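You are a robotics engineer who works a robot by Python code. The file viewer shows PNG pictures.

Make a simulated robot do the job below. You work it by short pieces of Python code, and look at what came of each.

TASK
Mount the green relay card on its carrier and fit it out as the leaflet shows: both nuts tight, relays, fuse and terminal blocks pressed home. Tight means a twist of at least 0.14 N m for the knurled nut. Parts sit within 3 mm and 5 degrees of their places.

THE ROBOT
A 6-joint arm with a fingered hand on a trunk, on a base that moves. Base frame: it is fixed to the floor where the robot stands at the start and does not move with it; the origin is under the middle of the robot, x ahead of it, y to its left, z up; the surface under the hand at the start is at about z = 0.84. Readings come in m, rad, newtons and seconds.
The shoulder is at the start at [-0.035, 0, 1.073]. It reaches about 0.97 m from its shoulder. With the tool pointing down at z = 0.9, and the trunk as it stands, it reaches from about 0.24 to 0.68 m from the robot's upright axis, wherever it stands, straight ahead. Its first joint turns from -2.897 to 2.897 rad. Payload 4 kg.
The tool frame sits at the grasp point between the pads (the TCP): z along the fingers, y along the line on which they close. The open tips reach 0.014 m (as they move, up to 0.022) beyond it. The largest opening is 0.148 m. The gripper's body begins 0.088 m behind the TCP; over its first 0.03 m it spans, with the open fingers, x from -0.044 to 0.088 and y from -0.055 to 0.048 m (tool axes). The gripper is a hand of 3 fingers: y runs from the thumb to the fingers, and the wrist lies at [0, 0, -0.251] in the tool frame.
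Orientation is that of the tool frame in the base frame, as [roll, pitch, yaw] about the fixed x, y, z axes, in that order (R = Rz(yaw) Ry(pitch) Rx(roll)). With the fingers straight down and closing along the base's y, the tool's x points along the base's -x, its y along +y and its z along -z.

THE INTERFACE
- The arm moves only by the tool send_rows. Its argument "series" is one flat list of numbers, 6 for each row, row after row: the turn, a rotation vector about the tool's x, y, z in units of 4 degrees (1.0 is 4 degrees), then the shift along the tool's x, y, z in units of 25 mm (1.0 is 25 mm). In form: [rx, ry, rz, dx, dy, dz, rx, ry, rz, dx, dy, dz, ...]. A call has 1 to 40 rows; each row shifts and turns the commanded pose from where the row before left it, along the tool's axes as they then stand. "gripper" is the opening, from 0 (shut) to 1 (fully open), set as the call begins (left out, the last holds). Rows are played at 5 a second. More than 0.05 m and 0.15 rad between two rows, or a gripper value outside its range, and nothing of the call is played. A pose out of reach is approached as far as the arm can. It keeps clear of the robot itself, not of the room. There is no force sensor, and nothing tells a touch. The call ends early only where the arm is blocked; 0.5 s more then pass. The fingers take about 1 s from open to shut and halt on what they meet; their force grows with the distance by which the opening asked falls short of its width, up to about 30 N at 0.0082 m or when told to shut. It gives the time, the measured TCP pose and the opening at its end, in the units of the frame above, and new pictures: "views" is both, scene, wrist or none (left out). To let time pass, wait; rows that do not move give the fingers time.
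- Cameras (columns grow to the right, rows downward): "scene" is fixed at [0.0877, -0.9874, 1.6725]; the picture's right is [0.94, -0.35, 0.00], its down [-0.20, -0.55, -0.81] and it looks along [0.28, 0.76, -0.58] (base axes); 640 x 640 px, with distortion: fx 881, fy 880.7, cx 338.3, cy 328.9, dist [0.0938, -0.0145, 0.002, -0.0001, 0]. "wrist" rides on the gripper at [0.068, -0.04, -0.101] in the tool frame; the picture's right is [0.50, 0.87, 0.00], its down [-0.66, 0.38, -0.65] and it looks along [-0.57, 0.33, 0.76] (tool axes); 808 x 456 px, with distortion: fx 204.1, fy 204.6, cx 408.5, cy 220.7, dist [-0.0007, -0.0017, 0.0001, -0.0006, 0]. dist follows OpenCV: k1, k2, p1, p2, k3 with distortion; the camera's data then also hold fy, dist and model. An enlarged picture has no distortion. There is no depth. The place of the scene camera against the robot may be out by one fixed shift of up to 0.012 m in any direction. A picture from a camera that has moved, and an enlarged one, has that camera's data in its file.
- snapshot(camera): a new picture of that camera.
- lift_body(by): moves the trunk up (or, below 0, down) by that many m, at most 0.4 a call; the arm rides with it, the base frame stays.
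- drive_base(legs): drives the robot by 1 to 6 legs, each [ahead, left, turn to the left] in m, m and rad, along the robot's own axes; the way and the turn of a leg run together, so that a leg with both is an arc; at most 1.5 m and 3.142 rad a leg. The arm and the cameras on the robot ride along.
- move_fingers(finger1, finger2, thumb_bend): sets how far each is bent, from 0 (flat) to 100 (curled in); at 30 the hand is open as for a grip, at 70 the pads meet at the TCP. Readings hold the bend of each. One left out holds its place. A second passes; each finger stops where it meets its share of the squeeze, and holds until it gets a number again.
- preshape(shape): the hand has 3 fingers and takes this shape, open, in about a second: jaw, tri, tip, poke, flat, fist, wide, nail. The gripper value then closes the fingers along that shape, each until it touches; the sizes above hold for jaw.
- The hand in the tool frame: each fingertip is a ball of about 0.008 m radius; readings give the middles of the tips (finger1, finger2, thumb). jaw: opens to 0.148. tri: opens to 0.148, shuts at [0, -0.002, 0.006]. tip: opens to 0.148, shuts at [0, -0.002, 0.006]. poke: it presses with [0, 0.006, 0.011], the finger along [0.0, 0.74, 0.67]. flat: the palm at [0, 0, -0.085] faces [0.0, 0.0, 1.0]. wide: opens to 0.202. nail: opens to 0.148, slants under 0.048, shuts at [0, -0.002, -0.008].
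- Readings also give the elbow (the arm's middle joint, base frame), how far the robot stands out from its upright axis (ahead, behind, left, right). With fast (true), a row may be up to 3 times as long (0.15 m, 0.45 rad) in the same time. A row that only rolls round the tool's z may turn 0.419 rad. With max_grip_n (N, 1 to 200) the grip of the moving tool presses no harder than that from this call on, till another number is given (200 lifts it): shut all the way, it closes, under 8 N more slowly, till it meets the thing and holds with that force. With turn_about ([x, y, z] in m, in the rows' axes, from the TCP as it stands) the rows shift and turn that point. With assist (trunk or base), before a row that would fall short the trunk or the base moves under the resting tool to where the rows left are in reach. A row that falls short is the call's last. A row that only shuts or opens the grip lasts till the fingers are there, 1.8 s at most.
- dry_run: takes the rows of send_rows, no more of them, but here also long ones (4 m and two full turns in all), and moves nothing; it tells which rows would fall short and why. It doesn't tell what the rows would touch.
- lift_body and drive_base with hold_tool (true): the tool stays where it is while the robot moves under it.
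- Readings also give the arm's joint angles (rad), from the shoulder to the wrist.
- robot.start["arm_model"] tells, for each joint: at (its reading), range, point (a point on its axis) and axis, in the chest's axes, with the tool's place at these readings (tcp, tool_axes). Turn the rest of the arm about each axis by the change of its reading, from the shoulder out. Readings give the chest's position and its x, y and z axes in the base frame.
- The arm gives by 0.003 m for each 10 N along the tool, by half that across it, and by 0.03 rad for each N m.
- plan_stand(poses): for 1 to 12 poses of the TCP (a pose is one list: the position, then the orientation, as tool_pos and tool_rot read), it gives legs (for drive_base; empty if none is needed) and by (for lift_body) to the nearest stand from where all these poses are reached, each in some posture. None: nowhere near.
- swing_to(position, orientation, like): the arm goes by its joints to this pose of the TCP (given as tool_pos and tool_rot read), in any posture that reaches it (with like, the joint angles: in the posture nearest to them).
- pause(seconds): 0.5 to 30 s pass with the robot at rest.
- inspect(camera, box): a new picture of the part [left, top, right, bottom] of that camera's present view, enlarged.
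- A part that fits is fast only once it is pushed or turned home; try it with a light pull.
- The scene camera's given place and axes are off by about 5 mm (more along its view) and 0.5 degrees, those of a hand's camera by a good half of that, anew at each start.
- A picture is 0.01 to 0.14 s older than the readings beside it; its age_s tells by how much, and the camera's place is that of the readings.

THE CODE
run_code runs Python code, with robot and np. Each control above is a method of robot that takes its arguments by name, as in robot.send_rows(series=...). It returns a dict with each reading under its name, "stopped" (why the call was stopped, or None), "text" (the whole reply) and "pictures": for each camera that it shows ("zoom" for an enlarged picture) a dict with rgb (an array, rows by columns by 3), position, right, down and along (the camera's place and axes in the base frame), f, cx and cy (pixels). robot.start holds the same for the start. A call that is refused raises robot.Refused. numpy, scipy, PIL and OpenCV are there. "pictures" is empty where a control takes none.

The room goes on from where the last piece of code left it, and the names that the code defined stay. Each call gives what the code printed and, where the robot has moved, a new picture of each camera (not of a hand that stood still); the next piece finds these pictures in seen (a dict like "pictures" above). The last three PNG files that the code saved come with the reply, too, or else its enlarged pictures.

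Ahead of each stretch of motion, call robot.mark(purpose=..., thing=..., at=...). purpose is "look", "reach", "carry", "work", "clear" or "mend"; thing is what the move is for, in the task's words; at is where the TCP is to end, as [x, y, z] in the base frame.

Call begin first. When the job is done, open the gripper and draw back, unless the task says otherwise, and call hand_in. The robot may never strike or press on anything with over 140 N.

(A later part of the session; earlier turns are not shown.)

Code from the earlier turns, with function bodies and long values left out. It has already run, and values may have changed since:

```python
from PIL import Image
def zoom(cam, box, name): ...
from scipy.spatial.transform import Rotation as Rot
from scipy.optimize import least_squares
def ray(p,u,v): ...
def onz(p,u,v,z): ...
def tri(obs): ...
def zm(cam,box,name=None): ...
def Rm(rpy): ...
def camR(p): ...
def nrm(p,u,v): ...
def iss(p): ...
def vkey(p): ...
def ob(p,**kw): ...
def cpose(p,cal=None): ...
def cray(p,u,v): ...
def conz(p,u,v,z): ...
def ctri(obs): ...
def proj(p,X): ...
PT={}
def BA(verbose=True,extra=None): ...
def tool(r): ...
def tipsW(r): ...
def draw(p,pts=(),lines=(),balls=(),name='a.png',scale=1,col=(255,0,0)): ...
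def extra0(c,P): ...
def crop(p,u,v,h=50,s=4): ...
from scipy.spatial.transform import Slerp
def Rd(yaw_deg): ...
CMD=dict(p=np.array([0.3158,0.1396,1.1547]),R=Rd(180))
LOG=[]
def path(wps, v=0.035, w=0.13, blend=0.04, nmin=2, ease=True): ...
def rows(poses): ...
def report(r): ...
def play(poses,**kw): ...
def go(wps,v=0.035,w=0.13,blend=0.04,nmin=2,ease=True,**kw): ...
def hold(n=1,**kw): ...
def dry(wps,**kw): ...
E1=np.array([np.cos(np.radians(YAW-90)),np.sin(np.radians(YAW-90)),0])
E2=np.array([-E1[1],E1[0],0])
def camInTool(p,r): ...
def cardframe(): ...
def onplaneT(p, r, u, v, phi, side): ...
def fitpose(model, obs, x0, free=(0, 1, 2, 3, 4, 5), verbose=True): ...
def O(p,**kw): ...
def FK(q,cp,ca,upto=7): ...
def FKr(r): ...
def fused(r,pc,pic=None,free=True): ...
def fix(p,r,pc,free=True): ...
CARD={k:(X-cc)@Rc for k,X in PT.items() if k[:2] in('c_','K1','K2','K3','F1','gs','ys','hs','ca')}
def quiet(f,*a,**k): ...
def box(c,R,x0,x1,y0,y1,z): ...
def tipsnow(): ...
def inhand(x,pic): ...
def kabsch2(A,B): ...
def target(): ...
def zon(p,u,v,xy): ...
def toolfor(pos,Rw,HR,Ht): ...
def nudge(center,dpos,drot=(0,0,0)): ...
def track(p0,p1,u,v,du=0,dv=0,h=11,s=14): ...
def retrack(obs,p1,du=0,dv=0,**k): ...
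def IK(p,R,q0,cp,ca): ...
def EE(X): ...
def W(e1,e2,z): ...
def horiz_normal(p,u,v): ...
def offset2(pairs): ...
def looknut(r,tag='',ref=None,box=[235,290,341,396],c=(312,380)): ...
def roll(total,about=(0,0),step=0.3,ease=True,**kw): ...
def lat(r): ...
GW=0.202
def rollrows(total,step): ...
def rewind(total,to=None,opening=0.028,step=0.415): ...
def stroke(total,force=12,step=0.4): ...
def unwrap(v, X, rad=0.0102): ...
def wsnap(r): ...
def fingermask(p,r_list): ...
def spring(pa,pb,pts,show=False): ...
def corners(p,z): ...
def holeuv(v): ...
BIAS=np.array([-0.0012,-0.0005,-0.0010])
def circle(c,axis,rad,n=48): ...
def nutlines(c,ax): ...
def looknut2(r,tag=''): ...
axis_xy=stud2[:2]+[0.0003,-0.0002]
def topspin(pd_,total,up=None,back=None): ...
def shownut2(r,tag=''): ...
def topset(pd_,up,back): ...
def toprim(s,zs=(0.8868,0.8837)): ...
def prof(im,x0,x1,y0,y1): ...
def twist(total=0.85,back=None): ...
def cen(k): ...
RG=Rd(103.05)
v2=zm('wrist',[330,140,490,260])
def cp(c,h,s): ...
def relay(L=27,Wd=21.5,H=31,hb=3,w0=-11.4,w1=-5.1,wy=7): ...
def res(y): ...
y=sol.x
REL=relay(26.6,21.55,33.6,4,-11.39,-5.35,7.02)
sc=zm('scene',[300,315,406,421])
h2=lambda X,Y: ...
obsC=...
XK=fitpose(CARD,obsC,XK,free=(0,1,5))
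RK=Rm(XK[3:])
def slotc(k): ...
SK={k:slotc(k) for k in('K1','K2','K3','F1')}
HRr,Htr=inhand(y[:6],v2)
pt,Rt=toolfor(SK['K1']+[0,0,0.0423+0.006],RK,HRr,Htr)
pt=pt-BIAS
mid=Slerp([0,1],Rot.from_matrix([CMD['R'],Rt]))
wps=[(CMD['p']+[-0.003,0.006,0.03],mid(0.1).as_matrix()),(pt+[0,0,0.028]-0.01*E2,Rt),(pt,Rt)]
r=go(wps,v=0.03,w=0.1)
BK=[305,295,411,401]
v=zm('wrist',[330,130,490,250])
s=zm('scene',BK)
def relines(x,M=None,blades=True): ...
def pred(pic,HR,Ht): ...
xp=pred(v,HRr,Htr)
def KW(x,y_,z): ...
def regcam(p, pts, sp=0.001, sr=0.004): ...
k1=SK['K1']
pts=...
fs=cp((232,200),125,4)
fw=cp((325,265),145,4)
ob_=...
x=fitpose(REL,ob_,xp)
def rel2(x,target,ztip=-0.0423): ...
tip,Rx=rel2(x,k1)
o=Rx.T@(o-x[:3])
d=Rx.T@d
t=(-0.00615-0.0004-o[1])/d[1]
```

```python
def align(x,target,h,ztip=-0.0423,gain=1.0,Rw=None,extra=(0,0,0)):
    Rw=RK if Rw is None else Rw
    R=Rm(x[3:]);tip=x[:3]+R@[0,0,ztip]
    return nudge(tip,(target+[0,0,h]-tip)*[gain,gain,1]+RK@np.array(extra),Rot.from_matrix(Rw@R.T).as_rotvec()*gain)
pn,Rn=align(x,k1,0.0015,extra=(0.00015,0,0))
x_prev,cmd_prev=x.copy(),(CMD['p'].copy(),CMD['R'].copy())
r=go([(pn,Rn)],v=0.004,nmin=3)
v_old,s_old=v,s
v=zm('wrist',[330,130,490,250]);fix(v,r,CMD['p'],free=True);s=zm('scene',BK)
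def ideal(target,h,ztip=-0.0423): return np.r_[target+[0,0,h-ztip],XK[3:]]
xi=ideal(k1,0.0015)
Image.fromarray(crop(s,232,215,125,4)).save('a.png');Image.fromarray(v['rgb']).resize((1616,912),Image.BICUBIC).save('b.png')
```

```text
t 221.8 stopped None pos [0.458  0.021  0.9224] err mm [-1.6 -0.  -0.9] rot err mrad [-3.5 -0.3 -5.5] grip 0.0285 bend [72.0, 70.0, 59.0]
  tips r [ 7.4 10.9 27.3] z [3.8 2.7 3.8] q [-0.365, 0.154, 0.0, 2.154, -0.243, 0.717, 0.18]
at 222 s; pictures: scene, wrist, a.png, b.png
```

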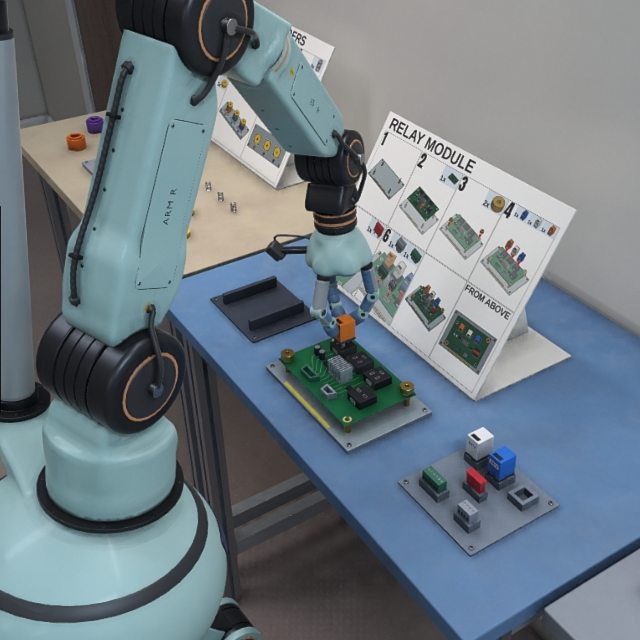

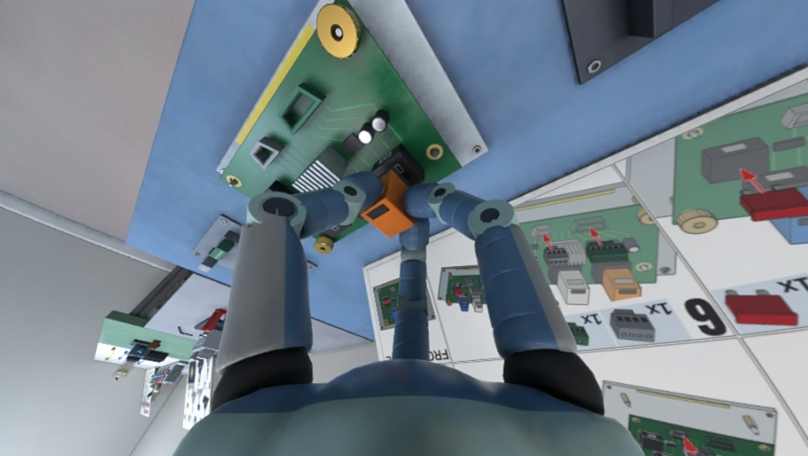

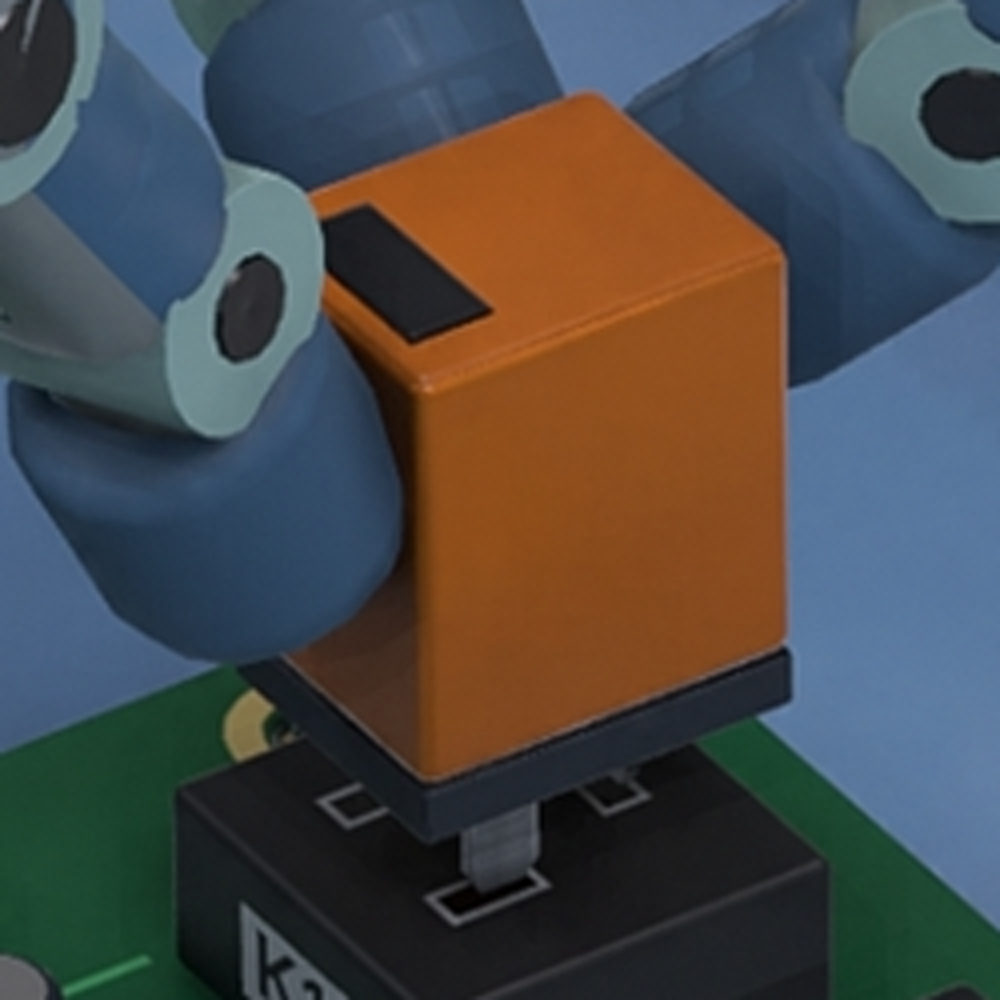

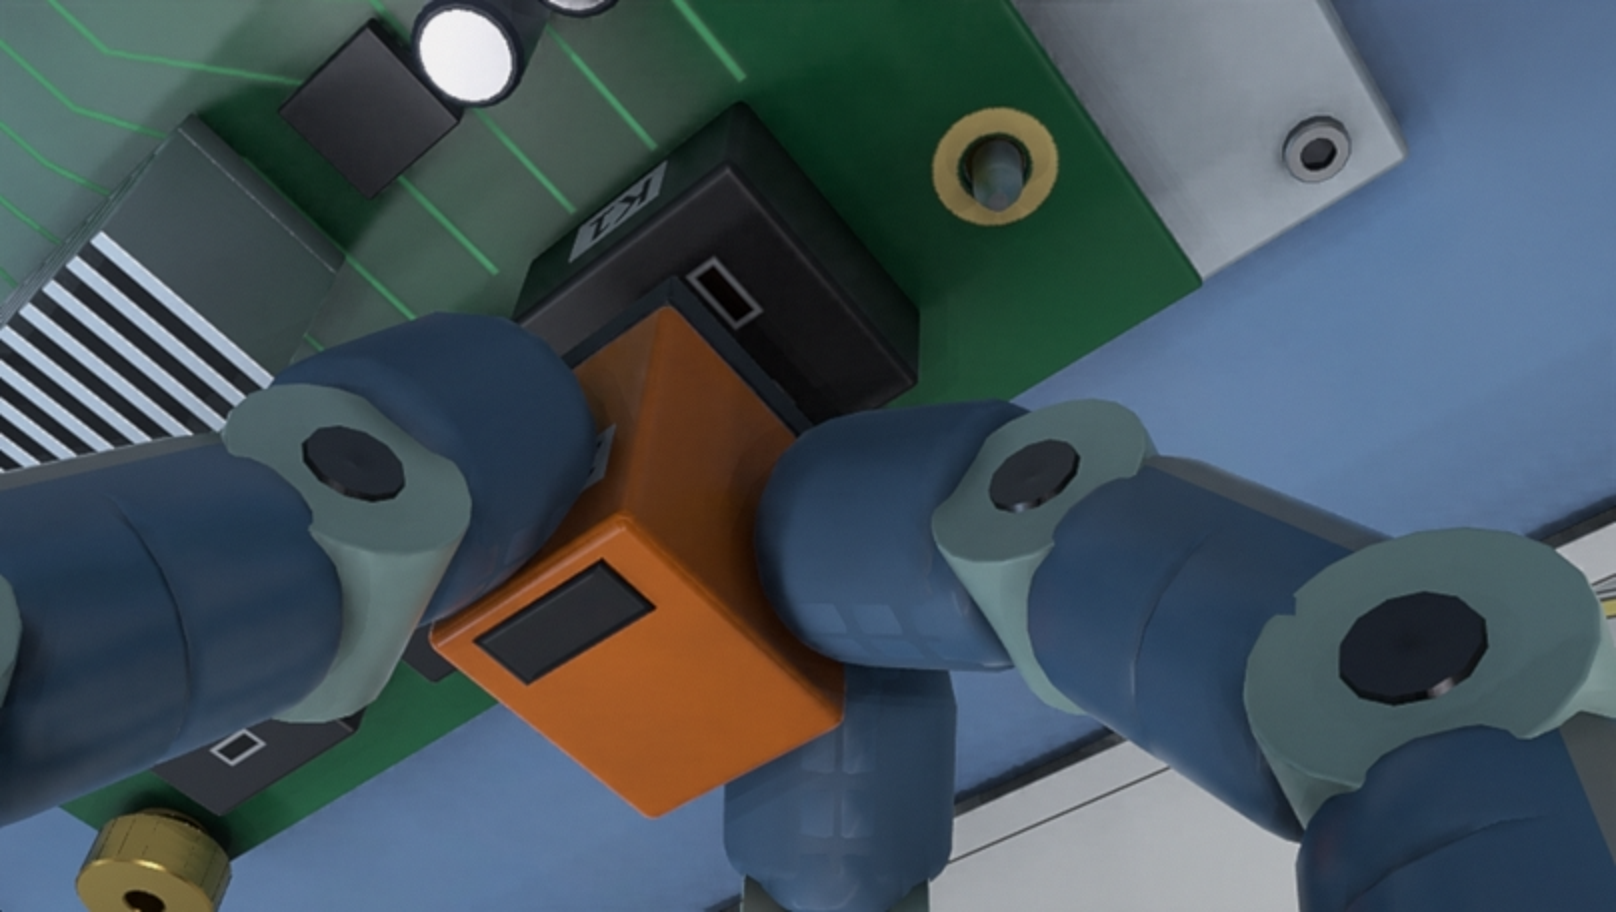

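```python
def trackpts(p0,p1,pts,h=11,s=14,qmin=0.7):
    out=[]
    for X,u,v_ in pts:
        d=proj(p1,X)[0]-proj(p0,X)[0]
        a,b,q=track(p0,p1,u,v_,d[0],d[1],h=h,s=s)
        if q>qmin: out.append((X,a,b))
    return out
def remeasure(v0,s0,v1,s1,pts,ob,M,x0,dcmd):
    # carry the registration of v0 over, track everything, refit
    p1=trackpts(v0,v1,pts,s=16);regcam(v1,p1,sp=0.002)
    xg=x0.copy();xg[:3]+=dcmd;R=Rm(x0[3:]);o1=[]
    for p,k,u,v_ in ob:
        pn_=v1 if p is v0 else s1
        d=np.zeros(2) if p is v0 else proj(s1,xg[:3]+R@M[k])[0]-proj(s0,x0[:3]+R@M[k])[0]
        a,b,q=track(p,pn_,u,v_,d[0],d[1],h=7,s=14)
        if q>0.8: o1.append((pn_,k,a,b))
    print(len(p1),len(o1),len(ob))
    return fitpose(M,o1,xg),p1,o1
x,pts1,ob1=remeasure(v_old,s_old,v,s,pts,ob_,REL,x_prev,np.array([0,-0.003,-0.005]))
tip,Rx=rel2(x,k1)
```

```text
cam shift mm [-2.14 -0.01 -1.46] mrad [-2.2 -5.7  0.7] res [  0.7  -0.6  -0.9   0.8  15.1  -2.6  -2.9   0.2 -14.7  -6.5   0.    2.5   2.5   1.    0.5   0.9]
8 18 21
pos [0.4551 0.011  0.9297] deg [-0.72 -0.22 12.83] rms 1.09 max 2.2
tip off (card axes) mm [-0.18 -1.9   2.32] top off [-0.35 -1.37 44.62] rot deg [-0.72 -0.22  0.12]
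at 222 s; pictures: none, as the robot has not moved
```

```python
def regcam2(p,pts,sp=0.002,thr=3.5):
    pose=(np.array(p['position']),np.array(p['right']),np.array(p['down']),np.array(p['along']))
    pts=list(pts)
    while True:
        p['position'],p['right'],p['down'],p['along']=[a.copy() for a in pose]
        regcam(p,pts,sp=sp)
        e=[np.linalg.norm(proj(p,X)[0]-(u,v_)) for X,u,v_ in pts]
        if max(e)<thr or len(pts)<=4: return pts
        pts.pop(int(np.argmax(e)))
def remeasure(v0,s0,v1,s1,pts,ob,M,x0,dcmd):
    p1=regcam2(v1,trackpts(v0,v1,pts,s=16))
    xg=x0.copy();xg[:3]+=dcmd;R=Rm(x0[3:]);o1=[]
    for p,k,u,v_ in ob:
        pn_=v1 if p is v0 else s1
        d=np.zeros(2) if p is v0 else proj(s1,xg[:3]+R@M[k])[0]-proj(s0,x0[:3]+R@M[k])[0]
        a,b,q=track(p,pn_,u,v_,d[0],d[1],h=7,s=14)
        if q>0.8: o1.append((pn_,k,a,b))
    print(len(p1),len(o1),len(ob))
    return fitpose(M,o1,xg),p1,o1
fix(v,r,CMD['p'],free=True)
x,pts1,ob1=remeasure(v_old,s_old,v,s,pts,ob_,REL,x_prev,np.array([0,-0.004,-0.005]))
tip,Rx=rel2(x,k1)
for c,R_,rr in LOG[-3:]: print(c,rr['tool_pos'],rr['joint angles'])
```

```text
cam shift mm [-2.14 -0.01 -1.46] mrad [-2.2 -5.7  0.7] res [  0.7  -0.6  -0.9   0.8  15.1  -2.6  -2.9   0.2 -14.7  -6.5   0.    2.5   2.5   1.    0.5   0.9]
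cam shift mm [-1.28  0.23 -2.31] mrad [-5.2 -3.8  0.9] res [-0.7 -1.7 -1.6  0.8 13.7 -3.2 -1.6 -0.2  0.6  2.4  0.6  1.1  0.4  0.2]
cam shift mm [-1.21 -0.1  -1.69] mrad [-3.7 -2.   1.9] res [ 0.2 -2.4 -1.1  0.1 -1.8 -0.1  0.7  2.   0.7  0.8  0.8 -0.2]
6 18 21
pos [0.4553 0.0111 0.9297] deg [-0.66  0.13 12.75] rms 0.78 max 1.9
tip off (card axes) mm [-0.14 -1.76  2.33] top off [-0.04 -1.27 44.63] rot deg [-0.66  0.13  0.04]
[ 0.576  -0.3233  0.9271] [0.575, -0.3243, 0.9252] [0.581, 0.337, 0.0, 1.855, 0.133, 0.812, -0.663]
[0.4603 0.0241 0.9282] [0.4598, 0.0262, 0.9257] [-0.374, 0.159, 0.0, 2.128, -0.232, 0.752, 0.194]
[0.4596 0.021  0.9233] [0.458, 0.021, 0.9224] [-0.365, 0.154, 0.0, 2.154, -0.243, 0.717, 0.18]
at 222 s; pictures: none, as the robot has not moved
```

```python
pn,Rn=align(x,k1,0.0005,gain=0.8)
x_prev=x.copy();v_old,s_old=v,s;d=pn-CMD['p']
r=go([(pn,Rn)],v=0.003,nmin=2,ease=False)
v=zm('wrist',[330,130,490,250]);fix(v,r,CMD['p'],free=True);s=zm('scene',BK)
x,pts1,ob1=remeasure(v_old,s_old,v,s,pts1,ob1,REL,x_prev,d)
tip,Rx=rel2(x,k1)
Image.fromarray(crop(s,232,225,125,4)).save('a.png')
```

```text
t 222.2 stopped None pos [0.459  0.0215 0.9211] err mm [-0.4 -0.6 -0.5] rot err mrad [-4.9 -3.4 -7.3] grip 0.0285 bend [71.0, 70.0, 59.0]
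  tips r [ 7.4 10.9 25.6] z [3.8 2.7 3.8] q [-0.361, 0.154, 0.0, 2.161, -0.239, 0.703, 0.175]
cam shift mm [-1.4  -1.51 -2.4 ] mrad [-3.4 -2.2  9.7] res [-0.2 -3.6 -1.3  0.2 -1.7  0.   0.7  2.3  1.6  1.   0.8 -0.5]
cam shift mm [-0.87 -1.52 -2.32] mrad [-3.9  0.2 10.1] res [-1.5 -0.5 -1.4 -0.2  0.8  1.9  0.8  0.8  0.8 -1.3]
5 18 18
pos [0.4559 0.0111 0.9274] deg [-0.23  0.39 12.85] rms 0.81 max 1.7
tip off (card axes) mm [ 0.19 -1.58 -0.04] top off [ 0.48 -1.41 42.26] rot deg [-0.23  0.39  0.13]
at 222 s; pictures: scene, wrist, a.png
```

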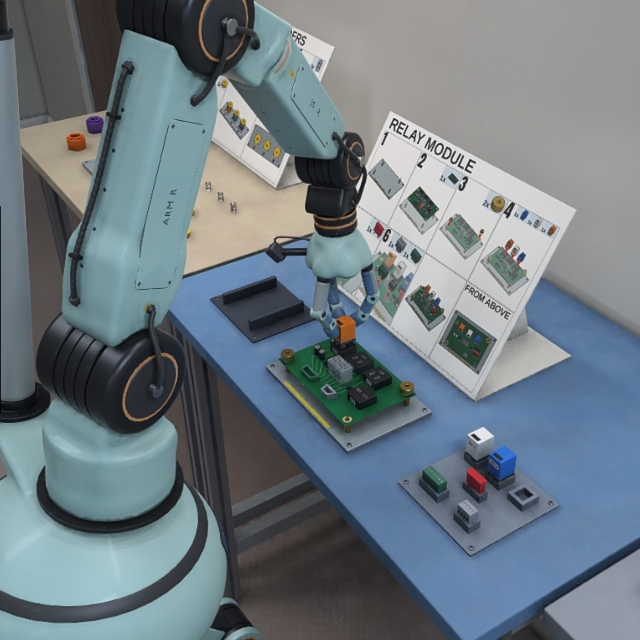

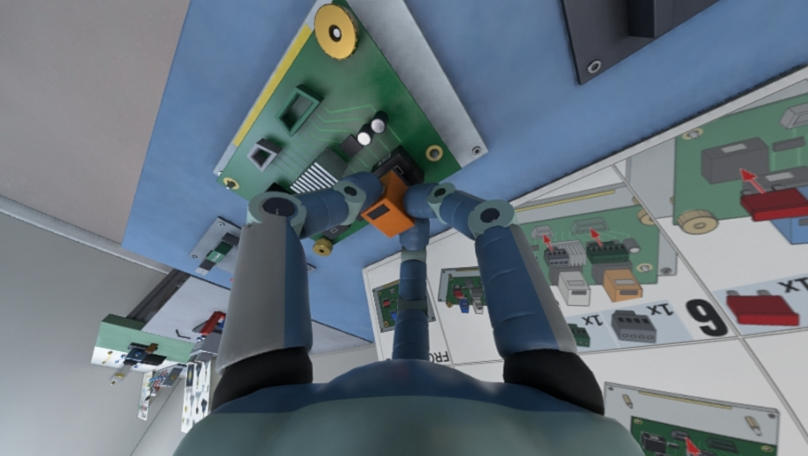

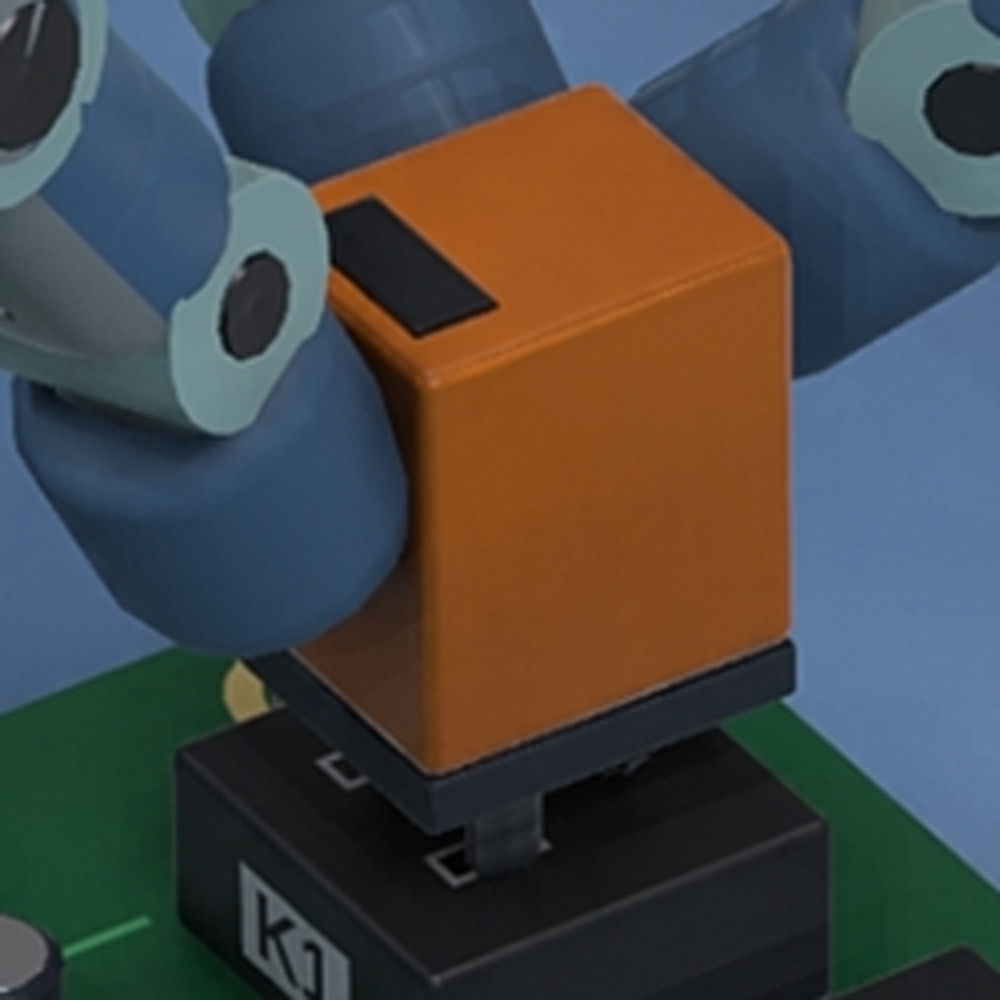

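```python
def step(dcard,n=2,M=None,target=None,ztip=-0.0423,show=(232,225)):
    global x,v,s,pts1,ob1,r
    d=RK@np.array(dcard)/1000;v0,s0=v,s
    r=play([(CMD['p']+d*min(1,(i+1)/max(1,n-1)),CMD['R']) for i in range(n)])
    v=zm('wrist',BW);fix(v,r,CMD['p'],free=True);s=zm('scene',BK)
    x,pts1,ob1=remeasure(v0,s0,v,s,pts1,ob1,M or REL,x,d)
    rel2(x,target,ztip)
    Image.fromarray(crop(s,*show,125,4)).save('a.png')
BW=[330,130,490,250]
step((-0.2,1.6,0.4),target=k1)
```

```text
t 222.9 stopped None pos [0.4593 0.0227 0.92  ] err mm [ 0.4 -0.9 -2. ] rot err mrad [-3.7 -5.  -7.1] grip 0.0285 bend [71.0, 70.0, 59.0]
  tips r [ 7.4 10.9 25.6] z [3.8 2.7 3.8] q [-0.367, 0.155, 0.0, 2.159, -0.241, 0.703, 0.182]
cam shift mm [-1.31 -1.42 -0.63] mrad [-2.7  3.3 11.3] res [-1.5  2.5 -2.2 -0.8  0.7  0.5  0.7  0.3  1.5 -2.7]
5 17 18
pos [0.4556 0.0124 0.9279] deg [ 0.15  0.84 12.98] rms 1.19 max 2.4
tip off (card axes) mm [-0.07  0.07  0.5 ] top off [ 0.55 -0.04 42.8 ] rot deg [0.15 0.84 0.26]
at 223 s; pictures: scene, wrist, a.png
```

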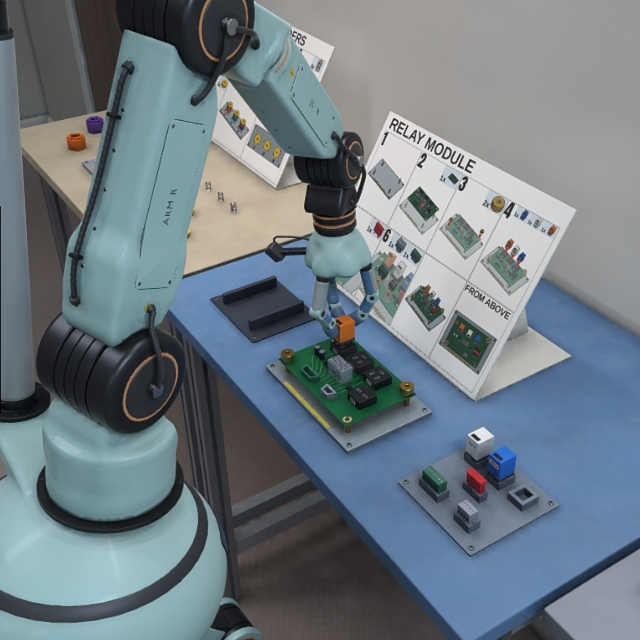

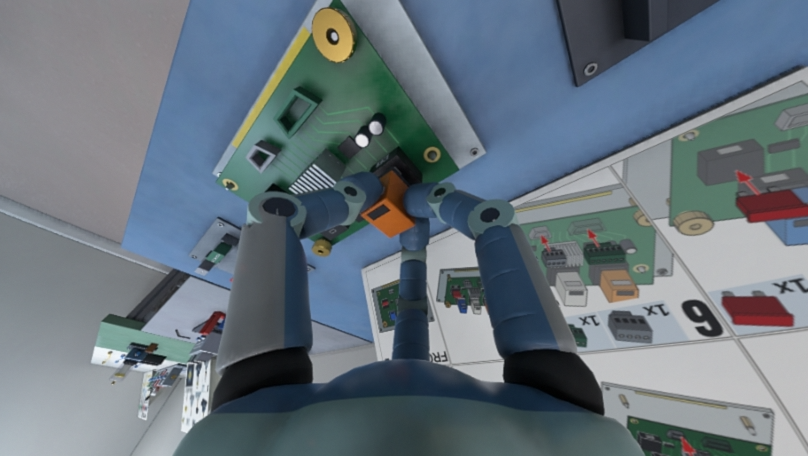

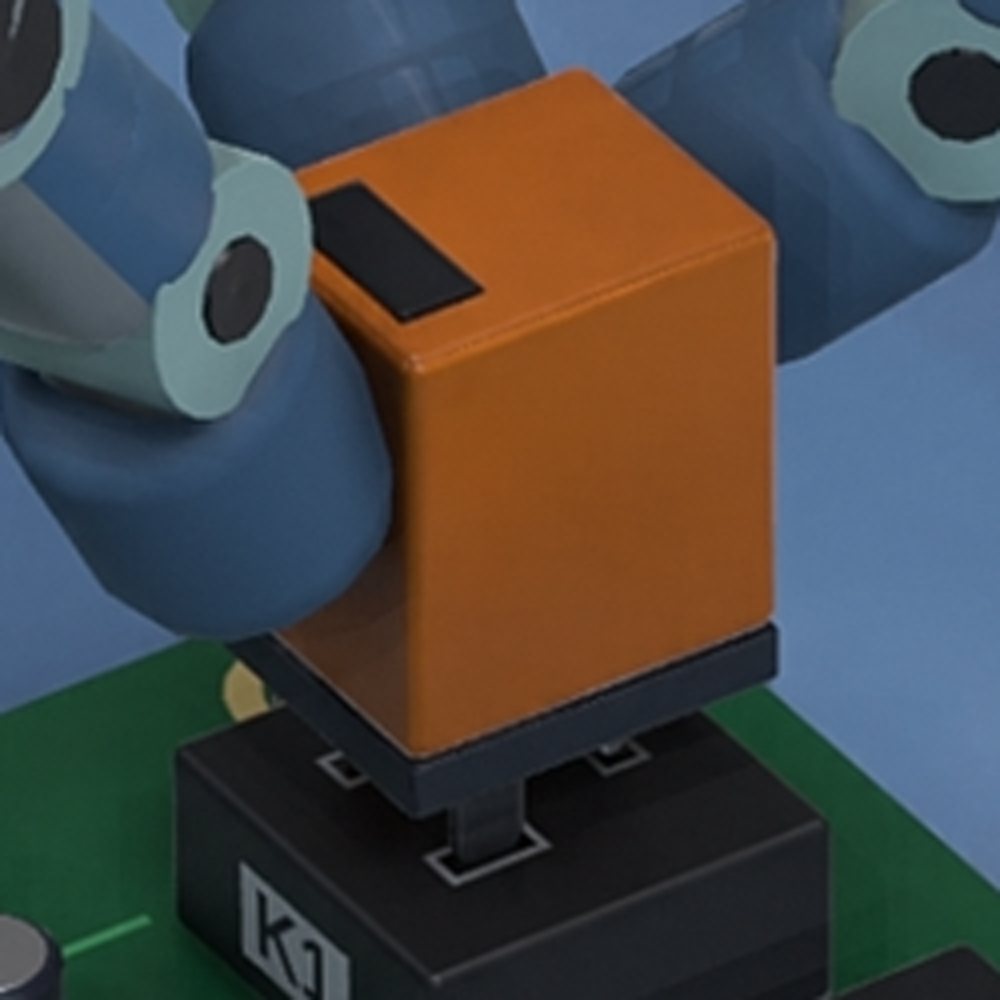

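```python
robot.mark(purpose='work',thing='orange relay',at=list(CMD['p']+BIAS-[0,0,0.010]))
zc0=CMD['p'][2]
step((0,0,-6),n=5,target=k1,show=(232,245));print(np.array(r['fingertips'])*1000,r['chest position'])
```

```text
t 223.9 stopped None pos [0.4595 0.022  0.9174] err mm [ 0.6 -1.6  1.4] rot err mrad [-3.7 -5.  -7.1] grip 0.0285 bend [71.0, 70.0, 59.0]
  tips r [ 7.4 11.5 25.6] z [3.8 3.8 3.8] q [-0.367, 0.164, 0.0, 2.161, -0.244, 0.691, 0.185]
cam shift mm [-2.14 -0.06  1.48] mrad [-3.1  3.3  0.9] res [-0.3 15.5 -3.1 -1.   0.8  0.5  1.  -1.8]
4 16 17
pos [0.4556 0.0126 0.9248] deg [-0.53  1.33 12.96] rms 1.08 max 2.3
tip off (card axes) mm [-0.47 -0.3  -2.62] top off [ 0.51  0.09 39.67] rot deg [-0.53  1.32  0.25]
[[  6.8   3.    3.8]
 [ -6.4   9.6   3.8]
 [ -0.4 -25.6   3.8]] [0.0892, -0.1772, 1.078]
at 224 s; pictures: scene, wrist, a.png
```

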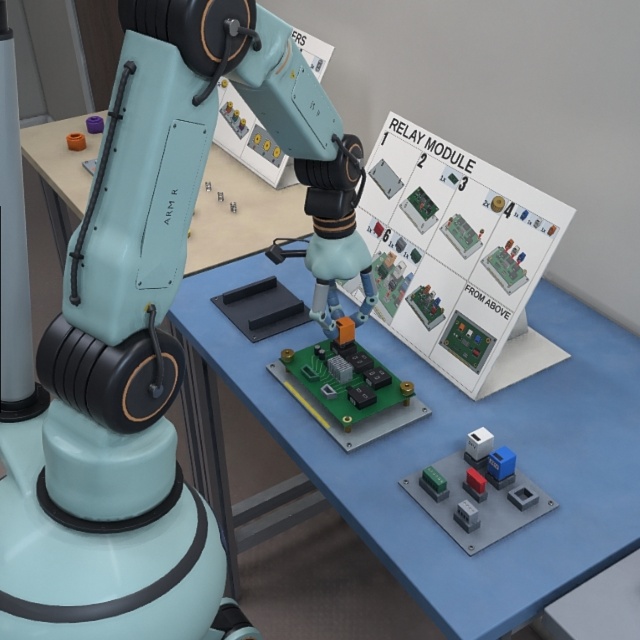

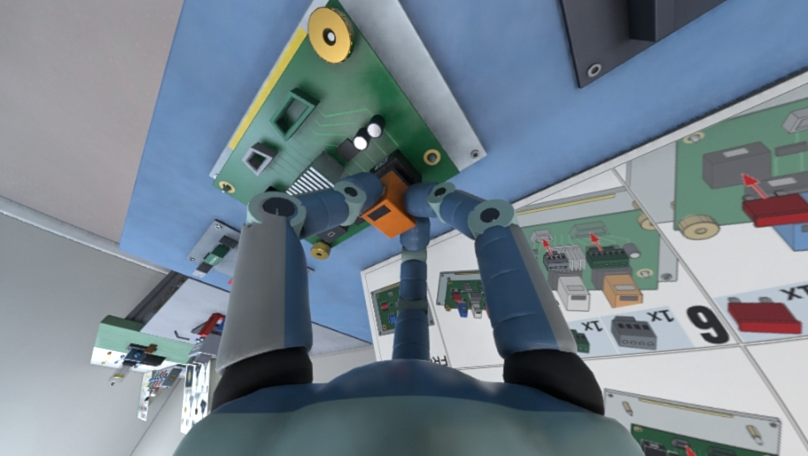

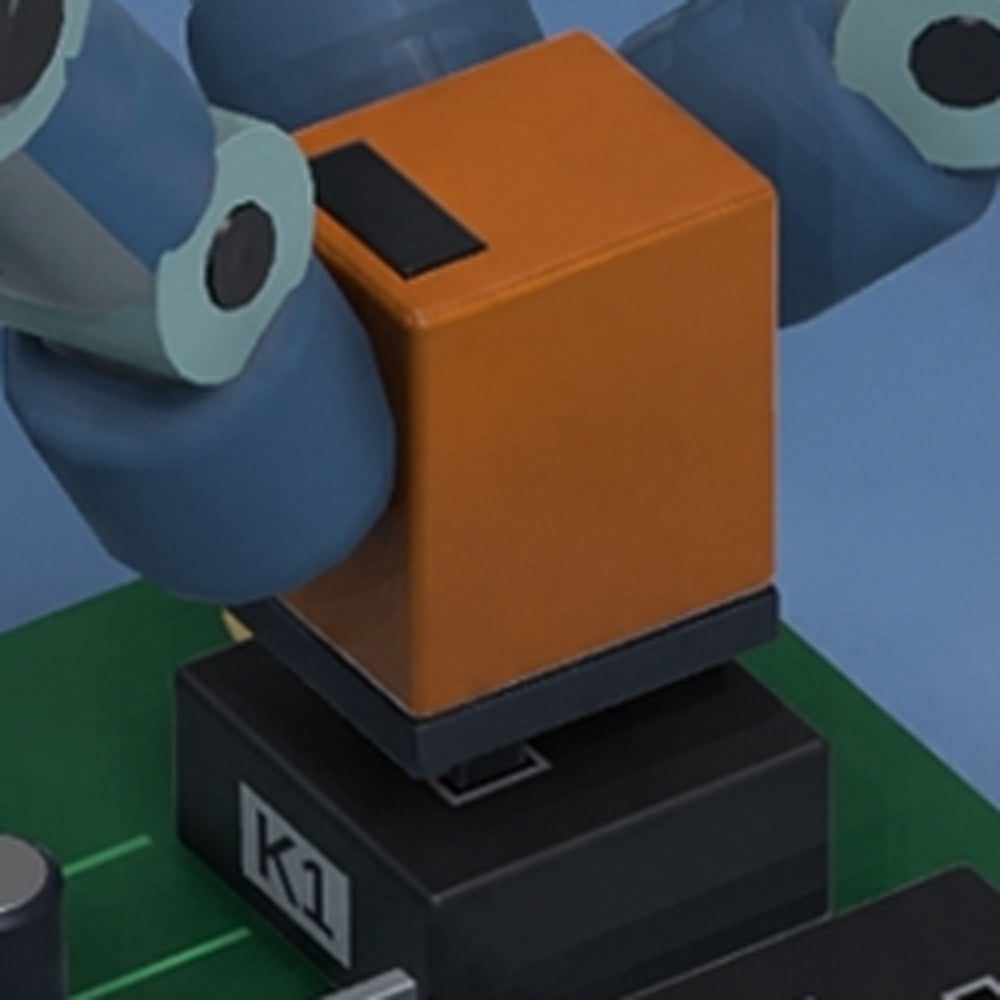

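```python
def pressstep(dz,n,target,M=None,ztip=-0.0423,show=(232,245),lat_=(0,0)):
    # scene-only tracking of the held part (z and sideways), the part being guided by its socket
    global x,s,v,ob1,r
    d=RK@np.array([lat_[0],lat_[1],dz])/1000;s0=s;M=M or REL
    r=play([(CMD['p']+d*min(1,(i+1)/max(1,n-1)),CMD['R']) for i in range(n)])
    s=zm('scene',BK);v=zm('wrist',BW);fix(v,r,CMD['p'],free=False)
    o1=[]
    for p,k,u,v_ in ob1:
        if p is not s0: continue
        a,b,q=track(p,s,u,v_,0,-dz*2.0,h=7,s=26)
        if q>0.85: o1.append((s,k,a,b))
    if len(o1)>=3:
        x=fitpose(M,o1,x,free=(2,));ob1=o1;print(len(o1));rel2(x,target,ztip)
    print(np.array(r['fingertips'])*1000,r['chest position'])
    Image.fromarray(crop(s,*show,125,4)).save('a.png')
pressstep(-8,6,k1)
```

```text
t 225.2 stopped None pos [0.4602 0.0229 0.911 ] err mm [ 1.3 -0.7  3. ] rot err mrad [-4.6 -5.6 -7.1] grip 0.0294 bend [71.0, 70.0, 58.0]
  tips r [ 7.4 11.5 25.6] z [3.8 3.8 3.8] q [-0.365, 0.176, 0.0, 2.164, -0.25, 0.677, 0.192]
pos [0.4556 0.0126 0.9193] deg [-0.53  1.33 12.96] rms 0.77 max 1.4
7
tip off (card axes) mm [-0.47 -0.3  -8.12] top off [ 0.51  0.09 34.17] rot deg [-0.53  1.32  0.25]
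[[  6.8   3.    3.8]
 [ -6.4   9.6   3.8]
 [ -0.4 -25.6   3.8]] [0.089, -0.1777, 1.0785]
at 225 s; pictures: scene, wrist, a.png
```

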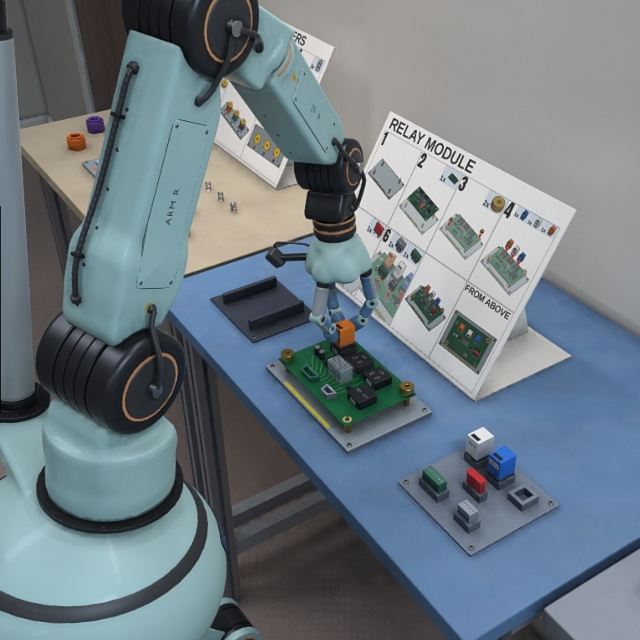

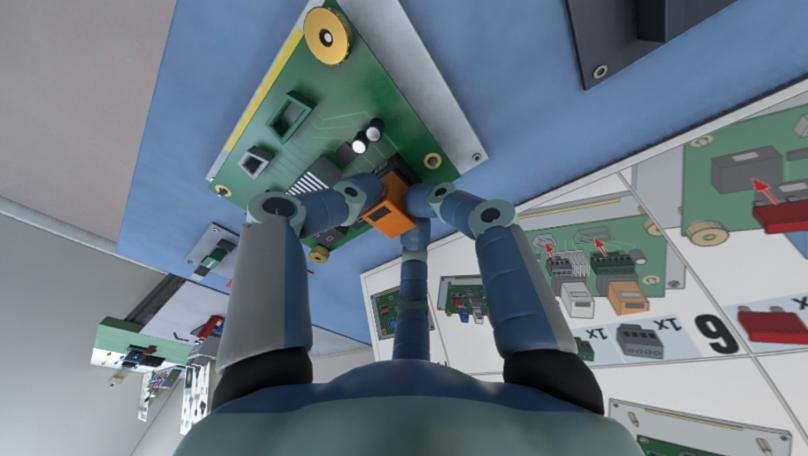

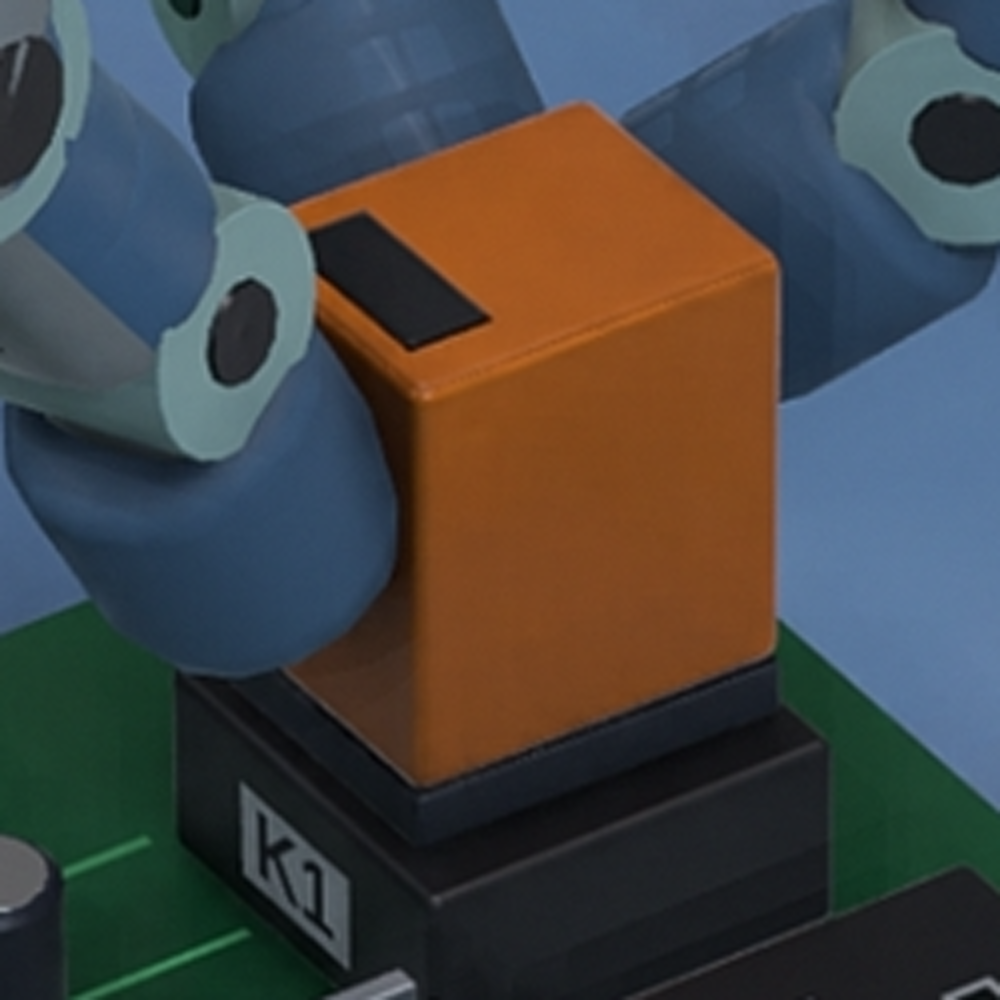

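```python
pressstep(-4.5,4,k1)
```

```text
t 226.2 stopped None pos [0.4586 0.0218 0.9081] err mm [-0.3 -1.8  4.6] rot err mrad [-5.7 -4.  -9.3] grip 0.0295 bend [73.0, 70.0, 59.0]
  tips r [ 5.8 13.3 24.8] z [0.6 2.1 3.9] q [-0.367, 0.182, 0.0, 2.166, -0.251, 0.672, 0.197]
pos [0.4556 0.0126 0.9182] deg [-0.53  1.33 12.96] rms 1.3 max 2.3
6
tip off (card axes) mm [-0.47 -0.3  -9.2 ] top off [ 0.51  0.09 33.09] rot deg [-0.53  1.32  0.25]
[[  5.5   1.7   0.6]
 [ -4.7  12.4   2.1]
 [  0.6 -24.8   3.9]] [0.0885, -0.1774, 1.0785]
at 226 s; pictures: scene, wrist, a.png
```

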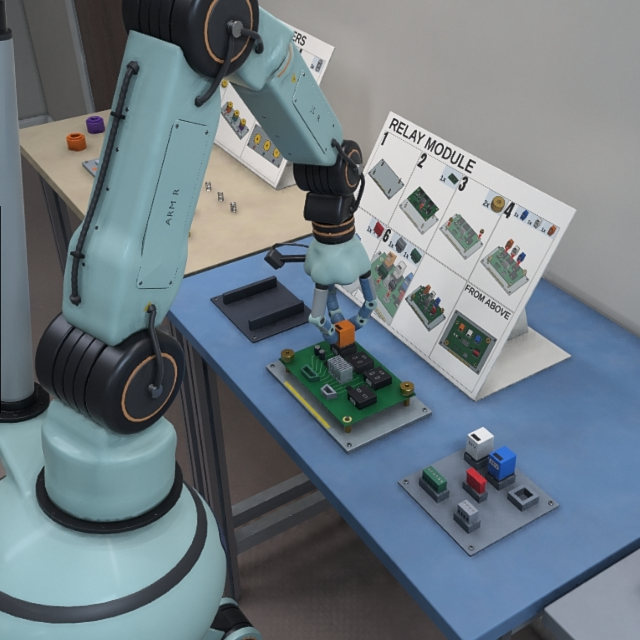

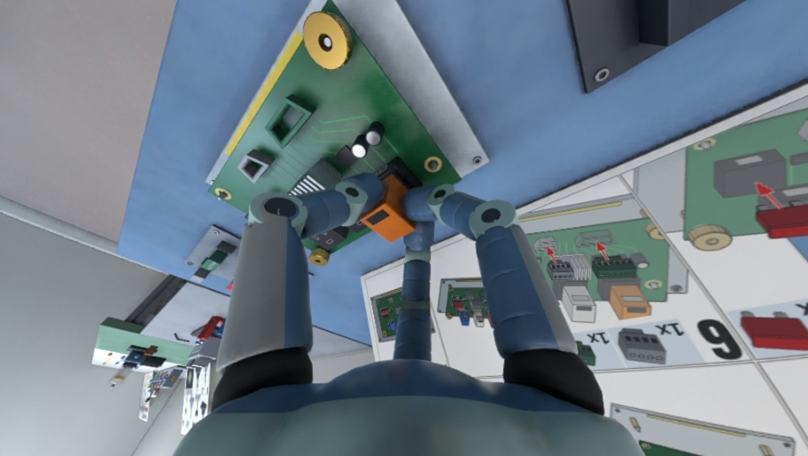

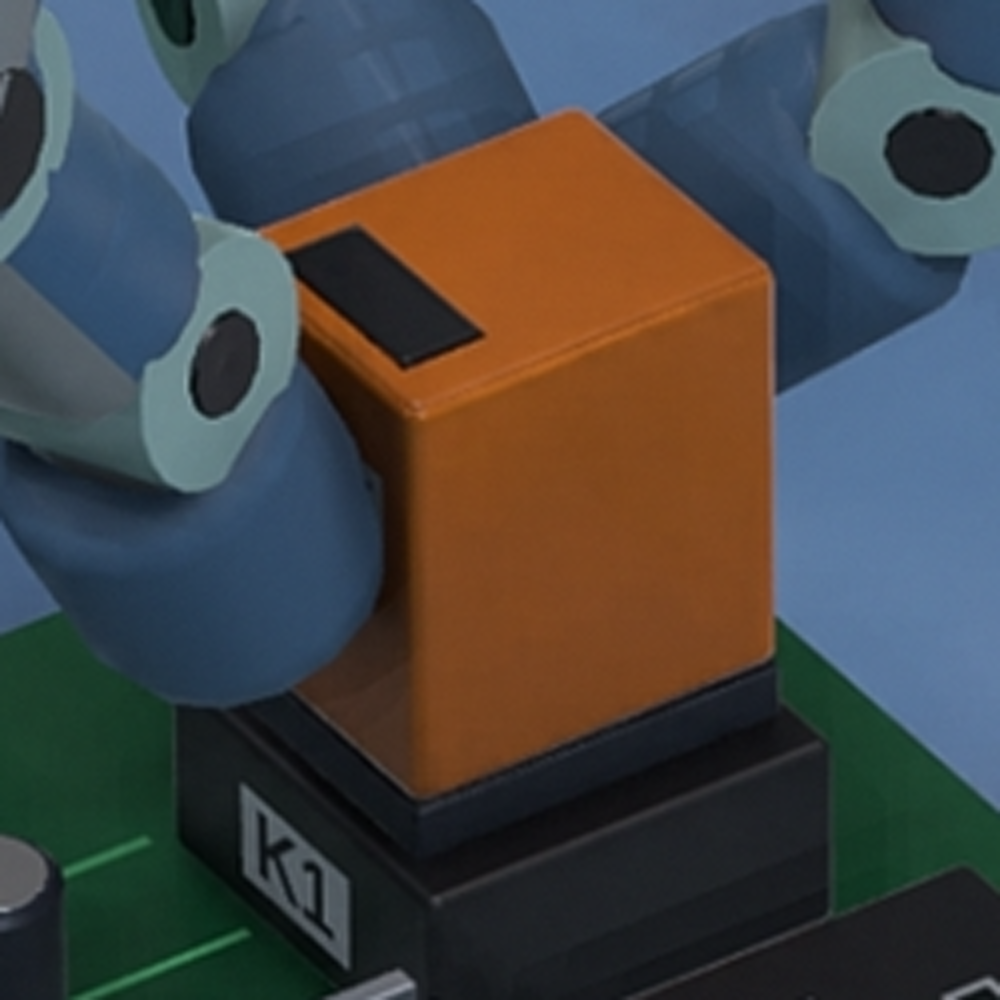

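```python
def pullcheck(dz,target,M=None,ztip=-0.0423,show=(232,245)):
    global x,s,v,ob1,r
    d=np.array([0,0,dz/1000]);s0=s;M=M or REL
    r=play([(CMD['p']+d*u,CMD['R']) for u in (0.5,0.85,1)])
    s=zm('scene',BK);o1=[];sh=[]
    for p,k,u,v_ in ob1:
        if p is not s0: continue
        a,b,q=track(p,s,u,v_,0,0,h=7,s=20)
        if q>0.85: o1.append((s,k,a,b));sh.append((k,round(a-u,1),round(b-v_,1)))
    print(sh);ob1=o1
    Image.fromarray(crop(s,*show,125,4)).save('a.png')
pullcheck(7.6,k1)
```

```text
t 227.0 stopped None pos [0.4578 0.0215 0.9088] err mm [-1.1 -2.1 -2.3] rot err mrad [-2.7  0.5 -4.5] grip 0.028 bend [73.0, 70.0, 59.0]
  tips r [ 5.8 13.3 24.8] z [0.6 2.1 3.9] q [-0.363, 0.175, 0.0, 2.169, -0.241, 0.672, 0.18]
[('wfl', np.float64(1.1), np.float64(0.6)), ('wfr', np.float64(1.4), np.float64(1.2)), ('wnr', np.float64(1.3), np.float64(1.2)), ('fr', np.float64(1.0), np.float64(0.8)), ('nr', np.float64(1.2), np.float64(1.4)), ('mnr', np.float64(0.2), np.float64(0.2))]
at 227 s; pictures: scene, wrist, a.png
```

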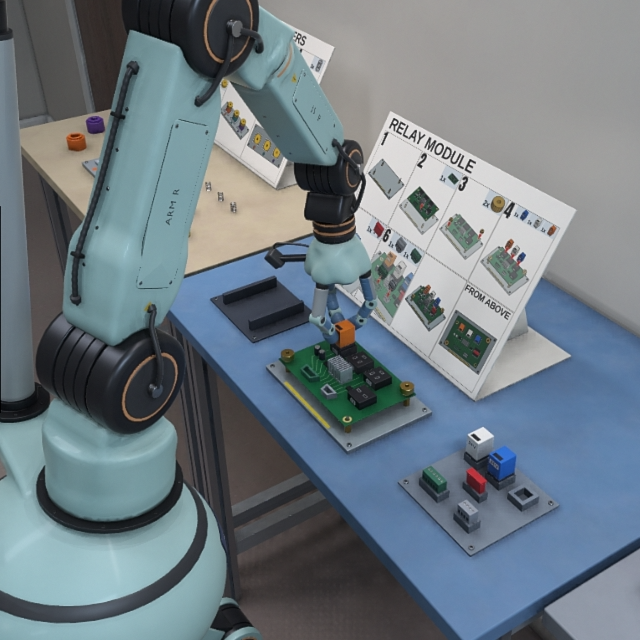

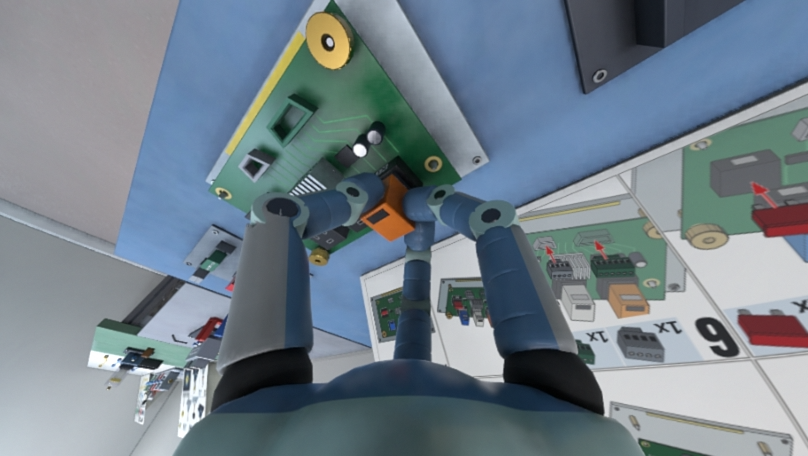

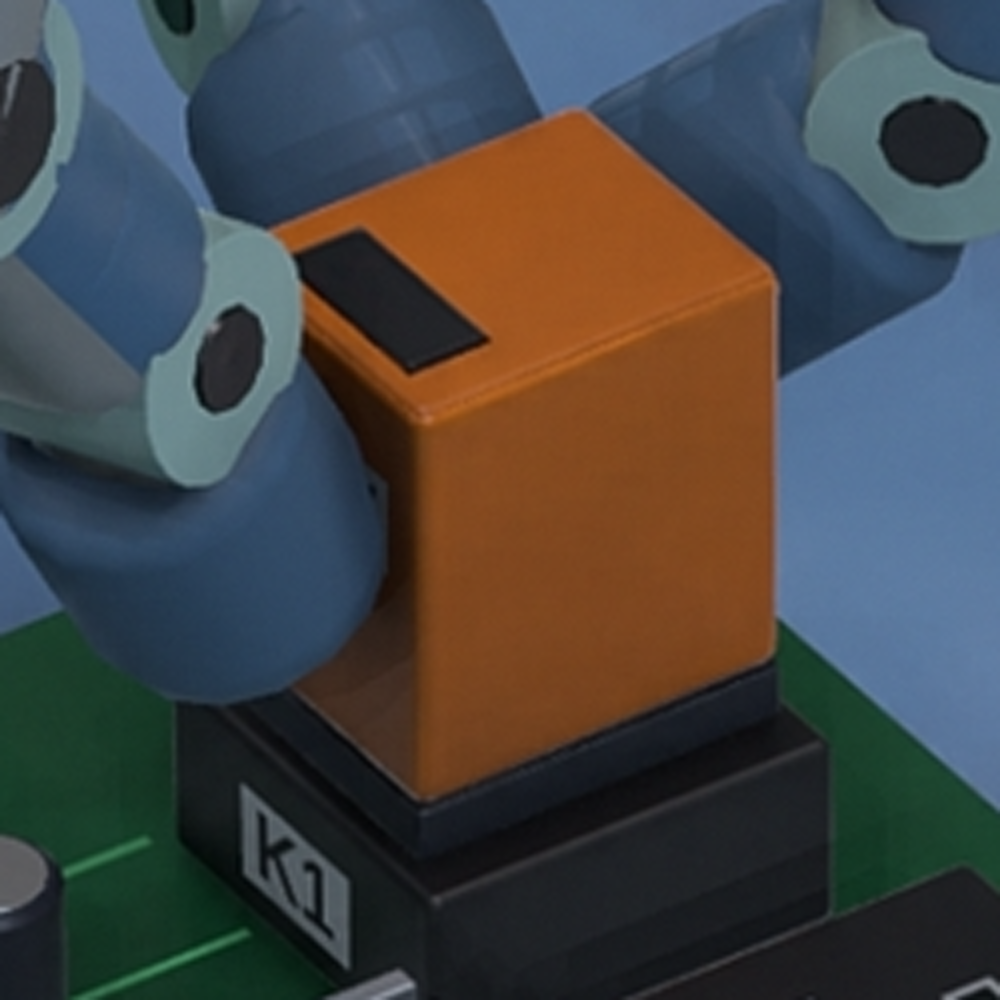

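```python
cw=(PT['w_nr']+PT['w_fl'])/2;cw[2]=0.8908
YC=0.015
pgw=cw+YC*E1+[0,0,-0.011+0.006]
B2=np.array([-0.0006,-0.0014,-0.0017])   # reading minus command, seen at the tray
robot.mark(purpose='clear',thing='orange relay',at=list(CMD['p']+[0,0,0.035]))
p0=CMD['p'].copy();R0=CMD['R'].copy()
r=play([(p0-[0,0,0.001],R0)]*2+[(p0+[0,0,0.004],R0)],gripper=0.066/GW)
robot.mark(purpose='reach',thing='white relay',at=list(pgw))
tgt=pgw-B2
wps=[(p0+[0,0,0.046],R0),(tgt+[0,0,0.06]+0.01*E2,RG),(tgt+[0,0,0.025],RG)]
ps=path(wps,v=0.035,w=0.1,ease=True)
ps+=[(tgt+[0,0,z],RG) for z in (0.016,0.007,0.002,0)]
r=play(ps)
BT=[440,395,546,501]
v=zm('wrist',[300,110,516,290]);fix(v,r,CMD['p']);s=zm('scene',BT)
xw=np.r_[cw,0,0,np.radians(13.05)]
draw(v,lines=relines(xw),name='a.png');draw(s,lines=relines(xw),balls=[(t,0.008) for t in tipsW(r)],name='b.png')
print(EE(tool(r)[1]-pgw)*1000)
```

```text
t 228.1 stopped None pos [0.4583 0.0234 0.9132] err mm [-0.6 -0.2 -1.9] rot err mrad [ 2.1 -4.7 -1.9] grip 0.0691 bend [53.0, 53.0, 50.0]
  tips r [39.8 40.  46.2] z [5.8 6.1 6.5] q [-0.361, 0.168, 0.0, 2.168, -0.239, 0.675, 0.173]
t 231.9 stopped None pos [ 0.5625 -0.2414  0.8863] err mm [-0.8 -2.1 -1.2] rot err mrad [-1.6 -2.  -2.6] grip 0.0657 bend [52.0, 52.0, 52.0]
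  tips r [40.2 40.  40. ] z [6.6 6.6 6.3] q [0.401, 0.326, 0.0, 1.998, 0.105, 0.66, -0.473]
[-0.4 -0.7  0.5]
at 232 s; pictures: scene, wrist, a.png, b.png
```

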